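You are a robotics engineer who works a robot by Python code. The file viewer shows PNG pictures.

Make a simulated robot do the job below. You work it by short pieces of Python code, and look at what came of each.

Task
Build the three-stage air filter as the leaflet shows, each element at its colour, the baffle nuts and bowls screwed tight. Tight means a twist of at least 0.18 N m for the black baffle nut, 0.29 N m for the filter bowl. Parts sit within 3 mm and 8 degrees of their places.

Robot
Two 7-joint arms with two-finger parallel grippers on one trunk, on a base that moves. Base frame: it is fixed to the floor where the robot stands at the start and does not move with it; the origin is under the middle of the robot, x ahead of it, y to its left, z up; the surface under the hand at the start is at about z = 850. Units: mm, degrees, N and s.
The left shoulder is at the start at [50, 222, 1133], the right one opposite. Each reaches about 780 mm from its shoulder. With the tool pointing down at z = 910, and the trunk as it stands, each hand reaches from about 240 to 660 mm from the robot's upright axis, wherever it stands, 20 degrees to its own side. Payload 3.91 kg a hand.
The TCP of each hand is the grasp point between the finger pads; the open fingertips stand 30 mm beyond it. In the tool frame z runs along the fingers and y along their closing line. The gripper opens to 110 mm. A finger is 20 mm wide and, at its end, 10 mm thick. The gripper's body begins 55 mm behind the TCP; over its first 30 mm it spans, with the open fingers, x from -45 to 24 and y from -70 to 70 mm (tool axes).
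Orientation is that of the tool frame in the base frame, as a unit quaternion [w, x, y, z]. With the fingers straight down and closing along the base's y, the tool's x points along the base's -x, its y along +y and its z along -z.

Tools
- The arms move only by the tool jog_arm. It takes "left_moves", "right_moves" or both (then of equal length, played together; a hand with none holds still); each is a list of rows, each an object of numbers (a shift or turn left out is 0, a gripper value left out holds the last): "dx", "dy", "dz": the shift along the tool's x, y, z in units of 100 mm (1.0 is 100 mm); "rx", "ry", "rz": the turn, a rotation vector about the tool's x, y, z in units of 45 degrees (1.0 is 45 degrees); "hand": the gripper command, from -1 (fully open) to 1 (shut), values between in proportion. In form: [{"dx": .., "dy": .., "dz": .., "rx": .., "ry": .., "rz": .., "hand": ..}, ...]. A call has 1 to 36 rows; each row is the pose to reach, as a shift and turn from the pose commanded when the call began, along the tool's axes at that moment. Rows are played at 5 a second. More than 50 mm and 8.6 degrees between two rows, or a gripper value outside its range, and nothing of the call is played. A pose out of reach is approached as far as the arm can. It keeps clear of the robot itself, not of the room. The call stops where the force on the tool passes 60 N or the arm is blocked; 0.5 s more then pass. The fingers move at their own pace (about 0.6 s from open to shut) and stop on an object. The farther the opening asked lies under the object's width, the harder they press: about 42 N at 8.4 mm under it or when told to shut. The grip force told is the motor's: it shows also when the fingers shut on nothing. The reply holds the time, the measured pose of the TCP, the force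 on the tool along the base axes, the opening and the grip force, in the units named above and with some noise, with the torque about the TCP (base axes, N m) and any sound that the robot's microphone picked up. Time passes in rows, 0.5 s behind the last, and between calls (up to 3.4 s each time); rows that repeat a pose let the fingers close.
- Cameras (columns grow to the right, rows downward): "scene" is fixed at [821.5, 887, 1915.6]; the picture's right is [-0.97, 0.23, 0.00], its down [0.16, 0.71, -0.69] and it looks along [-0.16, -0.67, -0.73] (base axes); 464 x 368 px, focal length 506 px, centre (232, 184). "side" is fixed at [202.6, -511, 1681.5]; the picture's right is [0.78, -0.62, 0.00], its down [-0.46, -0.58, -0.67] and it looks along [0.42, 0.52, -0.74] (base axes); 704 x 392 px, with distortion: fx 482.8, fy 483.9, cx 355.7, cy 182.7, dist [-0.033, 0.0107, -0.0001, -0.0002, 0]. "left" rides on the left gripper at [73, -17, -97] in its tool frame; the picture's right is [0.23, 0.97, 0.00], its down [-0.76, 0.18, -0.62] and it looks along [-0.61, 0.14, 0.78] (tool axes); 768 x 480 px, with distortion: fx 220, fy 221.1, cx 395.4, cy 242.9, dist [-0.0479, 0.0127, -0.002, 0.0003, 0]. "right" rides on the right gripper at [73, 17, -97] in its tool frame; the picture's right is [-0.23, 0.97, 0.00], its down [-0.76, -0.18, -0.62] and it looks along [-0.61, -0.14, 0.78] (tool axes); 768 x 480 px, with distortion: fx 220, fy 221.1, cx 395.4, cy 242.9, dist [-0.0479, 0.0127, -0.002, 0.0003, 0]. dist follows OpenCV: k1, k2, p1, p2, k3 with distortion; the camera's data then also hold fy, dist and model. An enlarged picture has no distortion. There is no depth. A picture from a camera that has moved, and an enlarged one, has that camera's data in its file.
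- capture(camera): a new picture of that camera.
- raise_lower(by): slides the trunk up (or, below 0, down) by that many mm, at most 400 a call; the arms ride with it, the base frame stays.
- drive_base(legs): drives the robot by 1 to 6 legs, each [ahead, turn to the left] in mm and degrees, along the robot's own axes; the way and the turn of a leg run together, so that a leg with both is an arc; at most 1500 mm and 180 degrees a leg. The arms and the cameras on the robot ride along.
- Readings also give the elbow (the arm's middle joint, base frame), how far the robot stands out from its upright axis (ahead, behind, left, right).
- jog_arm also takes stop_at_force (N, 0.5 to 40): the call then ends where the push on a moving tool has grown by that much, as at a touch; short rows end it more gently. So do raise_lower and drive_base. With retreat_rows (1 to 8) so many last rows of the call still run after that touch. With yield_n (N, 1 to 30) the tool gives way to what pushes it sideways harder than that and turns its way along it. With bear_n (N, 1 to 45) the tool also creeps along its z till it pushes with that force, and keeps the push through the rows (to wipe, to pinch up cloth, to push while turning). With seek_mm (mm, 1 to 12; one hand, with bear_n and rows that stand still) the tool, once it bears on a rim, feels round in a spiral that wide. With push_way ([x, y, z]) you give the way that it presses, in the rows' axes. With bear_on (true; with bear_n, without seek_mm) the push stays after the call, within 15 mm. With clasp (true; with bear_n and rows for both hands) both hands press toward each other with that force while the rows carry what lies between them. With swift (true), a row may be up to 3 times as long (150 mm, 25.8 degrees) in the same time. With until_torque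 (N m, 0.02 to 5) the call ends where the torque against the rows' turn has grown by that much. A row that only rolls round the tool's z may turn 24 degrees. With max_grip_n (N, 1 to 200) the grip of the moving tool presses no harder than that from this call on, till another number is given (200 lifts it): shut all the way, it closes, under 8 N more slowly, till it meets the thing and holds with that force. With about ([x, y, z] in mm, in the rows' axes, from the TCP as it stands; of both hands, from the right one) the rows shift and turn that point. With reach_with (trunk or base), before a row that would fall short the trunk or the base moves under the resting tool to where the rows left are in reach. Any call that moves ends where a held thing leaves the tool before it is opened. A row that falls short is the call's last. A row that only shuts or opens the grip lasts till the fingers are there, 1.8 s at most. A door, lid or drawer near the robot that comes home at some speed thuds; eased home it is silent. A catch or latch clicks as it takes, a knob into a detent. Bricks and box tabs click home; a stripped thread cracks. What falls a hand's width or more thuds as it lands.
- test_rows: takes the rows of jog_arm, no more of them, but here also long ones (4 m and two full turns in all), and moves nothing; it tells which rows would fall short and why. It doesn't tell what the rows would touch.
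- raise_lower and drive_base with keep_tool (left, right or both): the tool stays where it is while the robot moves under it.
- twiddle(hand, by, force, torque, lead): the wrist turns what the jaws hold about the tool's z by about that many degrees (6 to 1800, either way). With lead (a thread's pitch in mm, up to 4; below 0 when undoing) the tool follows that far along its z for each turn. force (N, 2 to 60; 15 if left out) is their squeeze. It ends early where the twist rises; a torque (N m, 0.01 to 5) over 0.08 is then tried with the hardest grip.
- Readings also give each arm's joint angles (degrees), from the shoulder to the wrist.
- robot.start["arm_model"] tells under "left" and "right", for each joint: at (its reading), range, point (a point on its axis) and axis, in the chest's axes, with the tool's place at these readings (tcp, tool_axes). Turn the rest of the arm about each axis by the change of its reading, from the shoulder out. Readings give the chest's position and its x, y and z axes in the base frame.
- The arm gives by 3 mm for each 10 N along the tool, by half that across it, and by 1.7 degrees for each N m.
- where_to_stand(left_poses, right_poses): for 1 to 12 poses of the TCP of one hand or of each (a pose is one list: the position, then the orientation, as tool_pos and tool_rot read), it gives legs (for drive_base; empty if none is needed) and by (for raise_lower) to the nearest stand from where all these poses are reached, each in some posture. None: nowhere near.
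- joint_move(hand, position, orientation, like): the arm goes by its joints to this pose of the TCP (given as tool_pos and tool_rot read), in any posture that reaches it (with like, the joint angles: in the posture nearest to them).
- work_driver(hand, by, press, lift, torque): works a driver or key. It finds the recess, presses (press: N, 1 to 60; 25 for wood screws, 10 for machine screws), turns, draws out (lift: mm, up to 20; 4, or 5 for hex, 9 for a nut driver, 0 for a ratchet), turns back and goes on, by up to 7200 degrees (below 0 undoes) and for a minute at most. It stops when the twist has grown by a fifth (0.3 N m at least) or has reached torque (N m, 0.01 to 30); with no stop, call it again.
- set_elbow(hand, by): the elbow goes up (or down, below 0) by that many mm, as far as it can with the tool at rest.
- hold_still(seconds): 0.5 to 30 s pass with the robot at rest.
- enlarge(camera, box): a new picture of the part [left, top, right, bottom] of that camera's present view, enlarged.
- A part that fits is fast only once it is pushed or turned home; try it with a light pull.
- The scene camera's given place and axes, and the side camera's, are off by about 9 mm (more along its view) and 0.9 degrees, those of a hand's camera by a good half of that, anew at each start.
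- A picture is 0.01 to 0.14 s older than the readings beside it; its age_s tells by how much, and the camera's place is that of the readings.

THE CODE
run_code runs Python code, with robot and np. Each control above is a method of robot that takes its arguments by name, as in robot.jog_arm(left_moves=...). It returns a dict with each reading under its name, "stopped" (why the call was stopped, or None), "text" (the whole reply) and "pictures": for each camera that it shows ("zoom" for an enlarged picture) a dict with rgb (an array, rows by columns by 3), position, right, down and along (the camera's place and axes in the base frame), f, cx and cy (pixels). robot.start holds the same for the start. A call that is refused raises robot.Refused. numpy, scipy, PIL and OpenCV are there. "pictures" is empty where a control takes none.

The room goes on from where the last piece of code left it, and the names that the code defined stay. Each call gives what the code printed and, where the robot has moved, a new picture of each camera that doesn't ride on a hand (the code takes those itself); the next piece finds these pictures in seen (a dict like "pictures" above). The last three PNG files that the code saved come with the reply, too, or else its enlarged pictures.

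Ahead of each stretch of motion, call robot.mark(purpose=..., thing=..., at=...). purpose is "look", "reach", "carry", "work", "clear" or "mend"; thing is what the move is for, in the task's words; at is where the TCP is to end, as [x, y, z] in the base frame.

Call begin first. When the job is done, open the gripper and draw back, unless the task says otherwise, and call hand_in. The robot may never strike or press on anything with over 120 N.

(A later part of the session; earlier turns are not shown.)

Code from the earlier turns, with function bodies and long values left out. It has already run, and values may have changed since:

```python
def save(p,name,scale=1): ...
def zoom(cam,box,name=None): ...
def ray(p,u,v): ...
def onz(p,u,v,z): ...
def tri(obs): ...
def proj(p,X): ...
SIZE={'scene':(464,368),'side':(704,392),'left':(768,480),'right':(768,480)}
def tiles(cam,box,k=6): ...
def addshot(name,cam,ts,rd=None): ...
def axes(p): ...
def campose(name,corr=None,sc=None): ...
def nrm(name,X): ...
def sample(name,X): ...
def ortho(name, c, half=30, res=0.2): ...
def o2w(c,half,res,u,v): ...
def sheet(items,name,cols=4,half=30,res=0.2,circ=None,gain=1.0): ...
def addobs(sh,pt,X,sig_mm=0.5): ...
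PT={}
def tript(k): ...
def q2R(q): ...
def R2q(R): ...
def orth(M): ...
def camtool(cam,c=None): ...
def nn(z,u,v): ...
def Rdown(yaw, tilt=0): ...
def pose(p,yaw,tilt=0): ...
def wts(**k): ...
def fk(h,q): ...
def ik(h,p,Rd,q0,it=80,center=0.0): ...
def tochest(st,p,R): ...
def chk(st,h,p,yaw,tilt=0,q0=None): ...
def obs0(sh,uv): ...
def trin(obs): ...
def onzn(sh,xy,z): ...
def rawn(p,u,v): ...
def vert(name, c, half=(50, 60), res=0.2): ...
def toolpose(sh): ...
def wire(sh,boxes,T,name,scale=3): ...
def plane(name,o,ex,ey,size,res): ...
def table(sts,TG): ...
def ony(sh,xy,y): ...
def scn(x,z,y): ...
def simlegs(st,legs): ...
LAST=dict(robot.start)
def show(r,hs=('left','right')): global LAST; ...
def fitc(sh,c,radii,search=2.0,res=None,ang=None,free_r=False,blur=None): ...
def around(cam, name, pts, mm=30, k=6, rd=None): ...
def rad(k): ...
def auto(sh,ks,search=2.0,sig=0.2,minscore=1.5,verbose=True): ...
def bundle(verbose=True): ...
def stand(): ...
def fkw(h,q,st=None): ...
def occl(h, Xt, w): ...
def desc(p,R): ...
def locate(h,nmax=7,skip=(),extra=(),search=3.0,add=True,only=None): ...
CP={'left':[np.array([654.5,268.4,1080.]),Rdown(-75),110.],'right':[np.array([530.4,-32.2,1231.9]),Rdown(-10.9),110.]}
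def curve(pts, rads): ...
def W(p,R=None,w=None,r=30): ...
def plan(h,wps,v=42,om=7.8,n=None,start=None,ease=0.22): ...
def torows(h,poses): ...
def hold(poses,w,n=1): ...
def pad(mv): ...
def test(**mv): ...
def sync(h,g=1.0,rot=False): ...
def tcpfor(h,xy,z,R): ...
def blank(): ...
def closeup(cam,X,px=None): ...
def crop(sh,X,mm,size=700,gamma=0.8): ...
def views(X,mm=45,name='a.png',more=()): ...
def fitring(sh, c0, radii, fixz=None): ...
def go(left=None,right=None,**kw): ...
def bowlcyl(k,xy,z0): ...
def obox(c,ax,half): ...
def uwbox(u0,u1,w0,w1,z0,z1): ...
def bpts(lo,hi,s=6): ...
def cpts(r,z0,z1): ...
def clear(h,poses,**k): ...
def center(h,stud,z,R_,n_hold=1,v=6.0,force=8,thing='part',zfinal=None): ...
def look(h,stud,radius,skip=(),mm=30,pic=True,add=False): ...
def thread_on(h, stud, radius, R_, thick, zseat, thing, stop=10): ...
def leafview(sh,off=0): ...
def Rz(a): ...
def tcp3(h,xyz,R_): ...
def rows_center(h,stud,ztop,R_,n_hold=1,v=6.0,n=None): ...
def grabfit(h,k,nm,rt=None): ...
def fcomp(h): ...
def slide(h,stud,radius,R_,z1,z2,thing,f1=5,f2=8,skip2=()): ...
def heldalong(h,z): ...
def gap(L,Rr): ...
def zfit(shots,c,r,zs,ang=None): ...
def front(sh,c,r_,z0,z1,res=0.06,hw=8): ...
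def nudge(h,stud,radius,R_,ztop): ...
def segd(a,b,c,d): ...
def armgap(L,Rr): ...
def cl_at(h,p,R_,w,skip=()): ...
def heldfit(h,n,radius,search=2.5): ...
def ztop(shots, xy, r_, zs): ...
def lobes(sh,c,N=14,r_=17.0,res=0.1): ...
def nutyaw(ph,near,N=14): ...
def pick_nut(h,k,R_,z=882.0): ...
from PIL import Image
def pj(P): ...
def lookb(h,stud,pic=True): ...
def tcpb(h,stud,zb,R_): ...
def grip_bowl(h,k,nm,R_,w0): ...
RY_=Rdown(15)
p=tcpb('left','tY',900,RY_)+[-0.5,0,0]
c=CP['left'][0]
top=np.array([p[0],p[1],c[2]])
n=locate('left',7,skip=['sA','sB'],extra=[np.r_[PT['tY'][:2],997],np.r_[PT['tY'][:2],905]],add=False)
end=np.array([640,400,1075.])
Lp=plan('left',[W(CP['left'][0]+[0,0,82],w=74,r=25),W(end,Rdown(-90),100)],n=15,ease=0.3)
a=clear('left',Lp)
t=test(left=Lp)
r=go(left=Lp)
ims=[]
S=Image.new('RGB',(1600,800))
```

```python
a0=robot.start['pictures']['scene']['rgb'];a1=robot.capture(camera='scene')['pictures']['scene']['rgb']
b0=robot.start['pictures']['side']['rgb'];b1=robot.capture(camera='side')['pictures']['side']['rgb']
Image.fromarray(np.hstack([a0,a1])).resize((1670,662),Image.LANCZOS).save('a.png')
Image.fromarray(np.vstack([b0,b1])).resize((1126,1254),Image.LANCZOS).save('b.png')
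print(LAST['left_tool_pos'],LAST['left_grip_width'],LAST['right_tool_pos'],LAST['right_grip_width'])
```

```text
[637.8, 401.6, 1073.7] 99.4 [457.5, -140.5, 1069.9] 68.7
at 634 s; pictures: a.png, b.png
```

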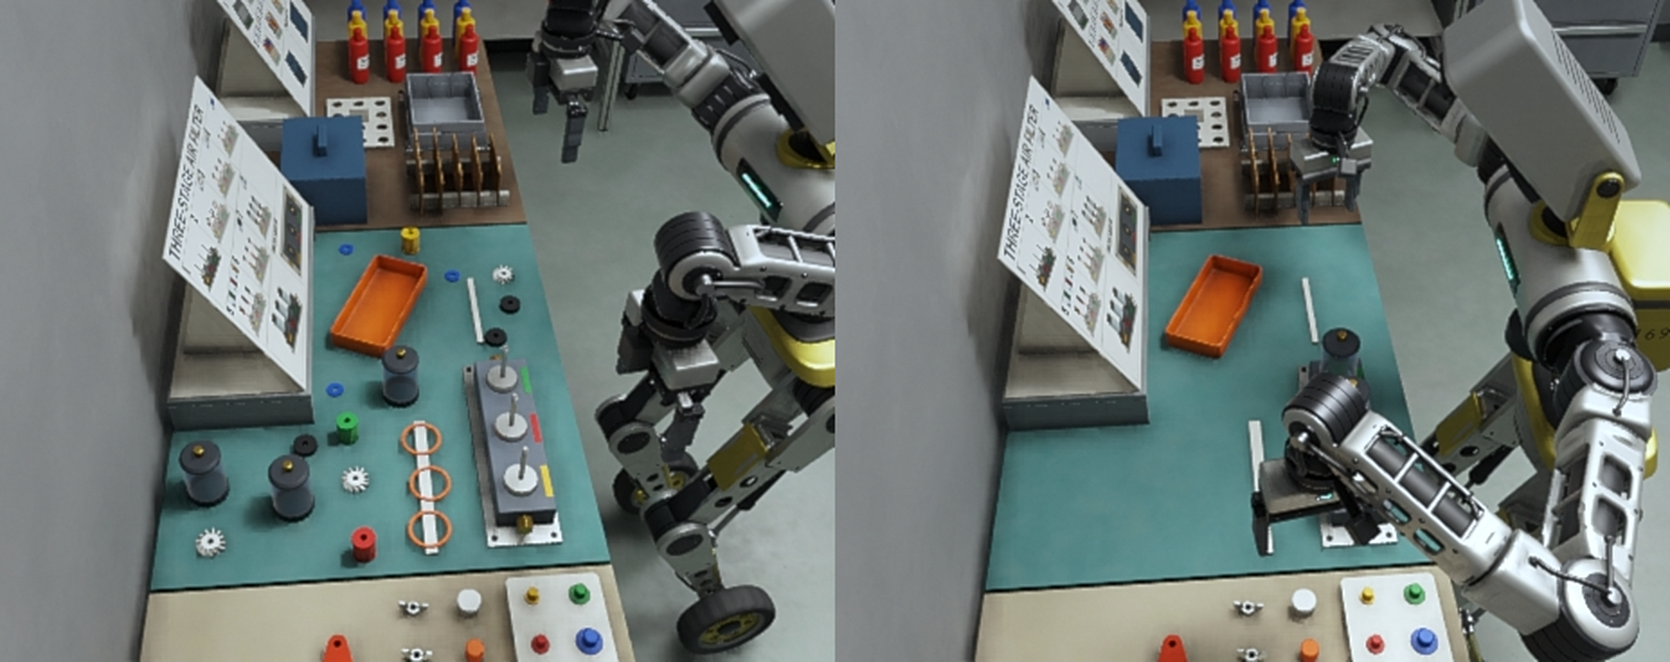

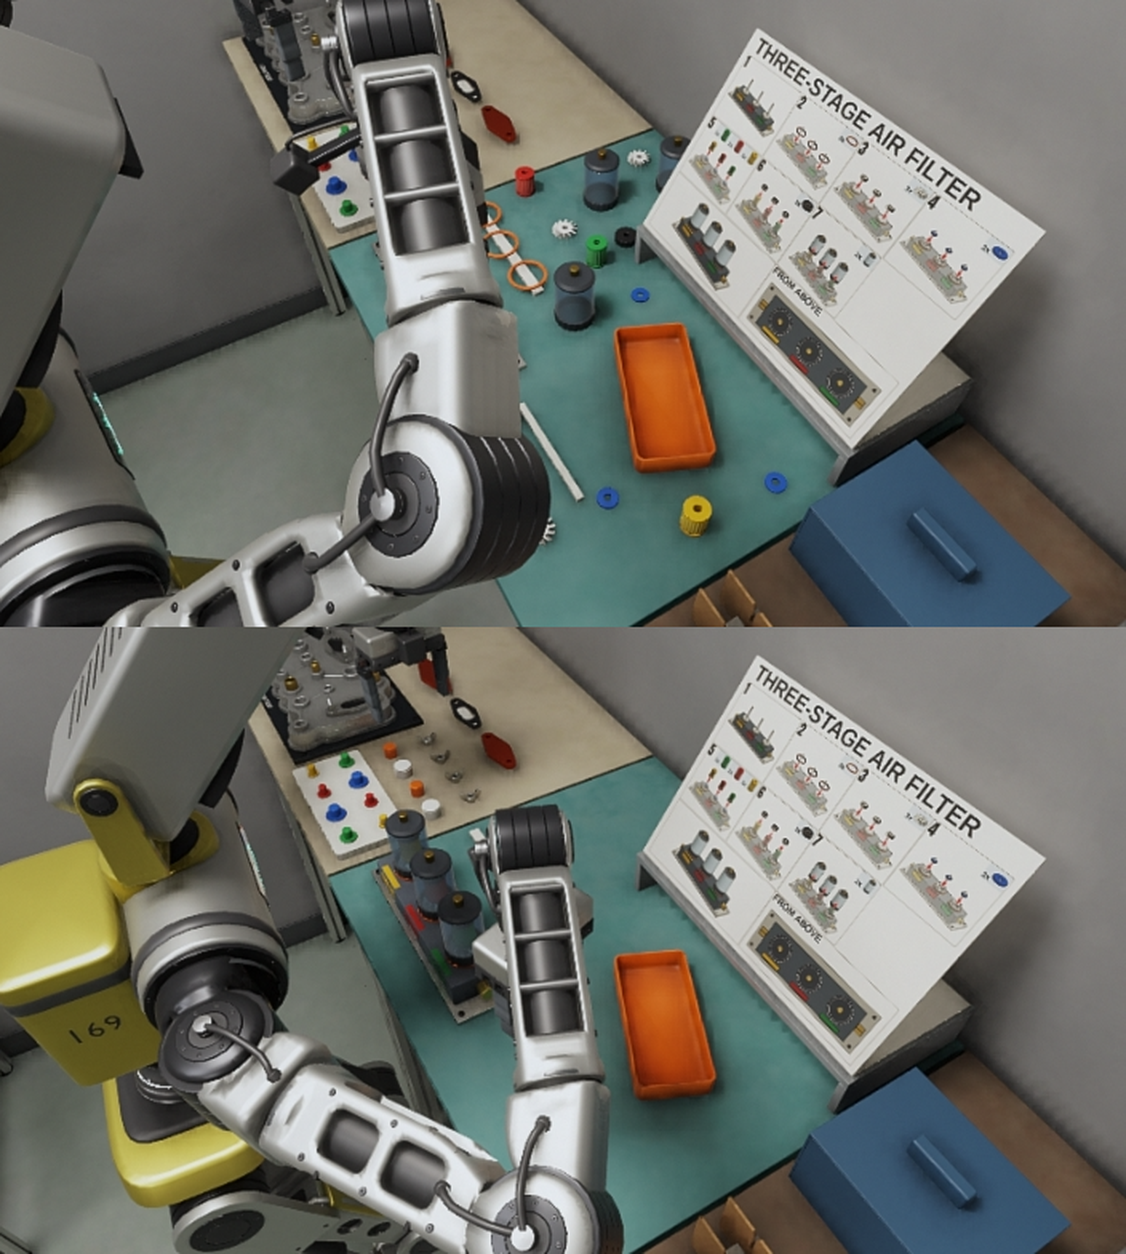

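Request:
hand_in()

```text
Handed in.
```

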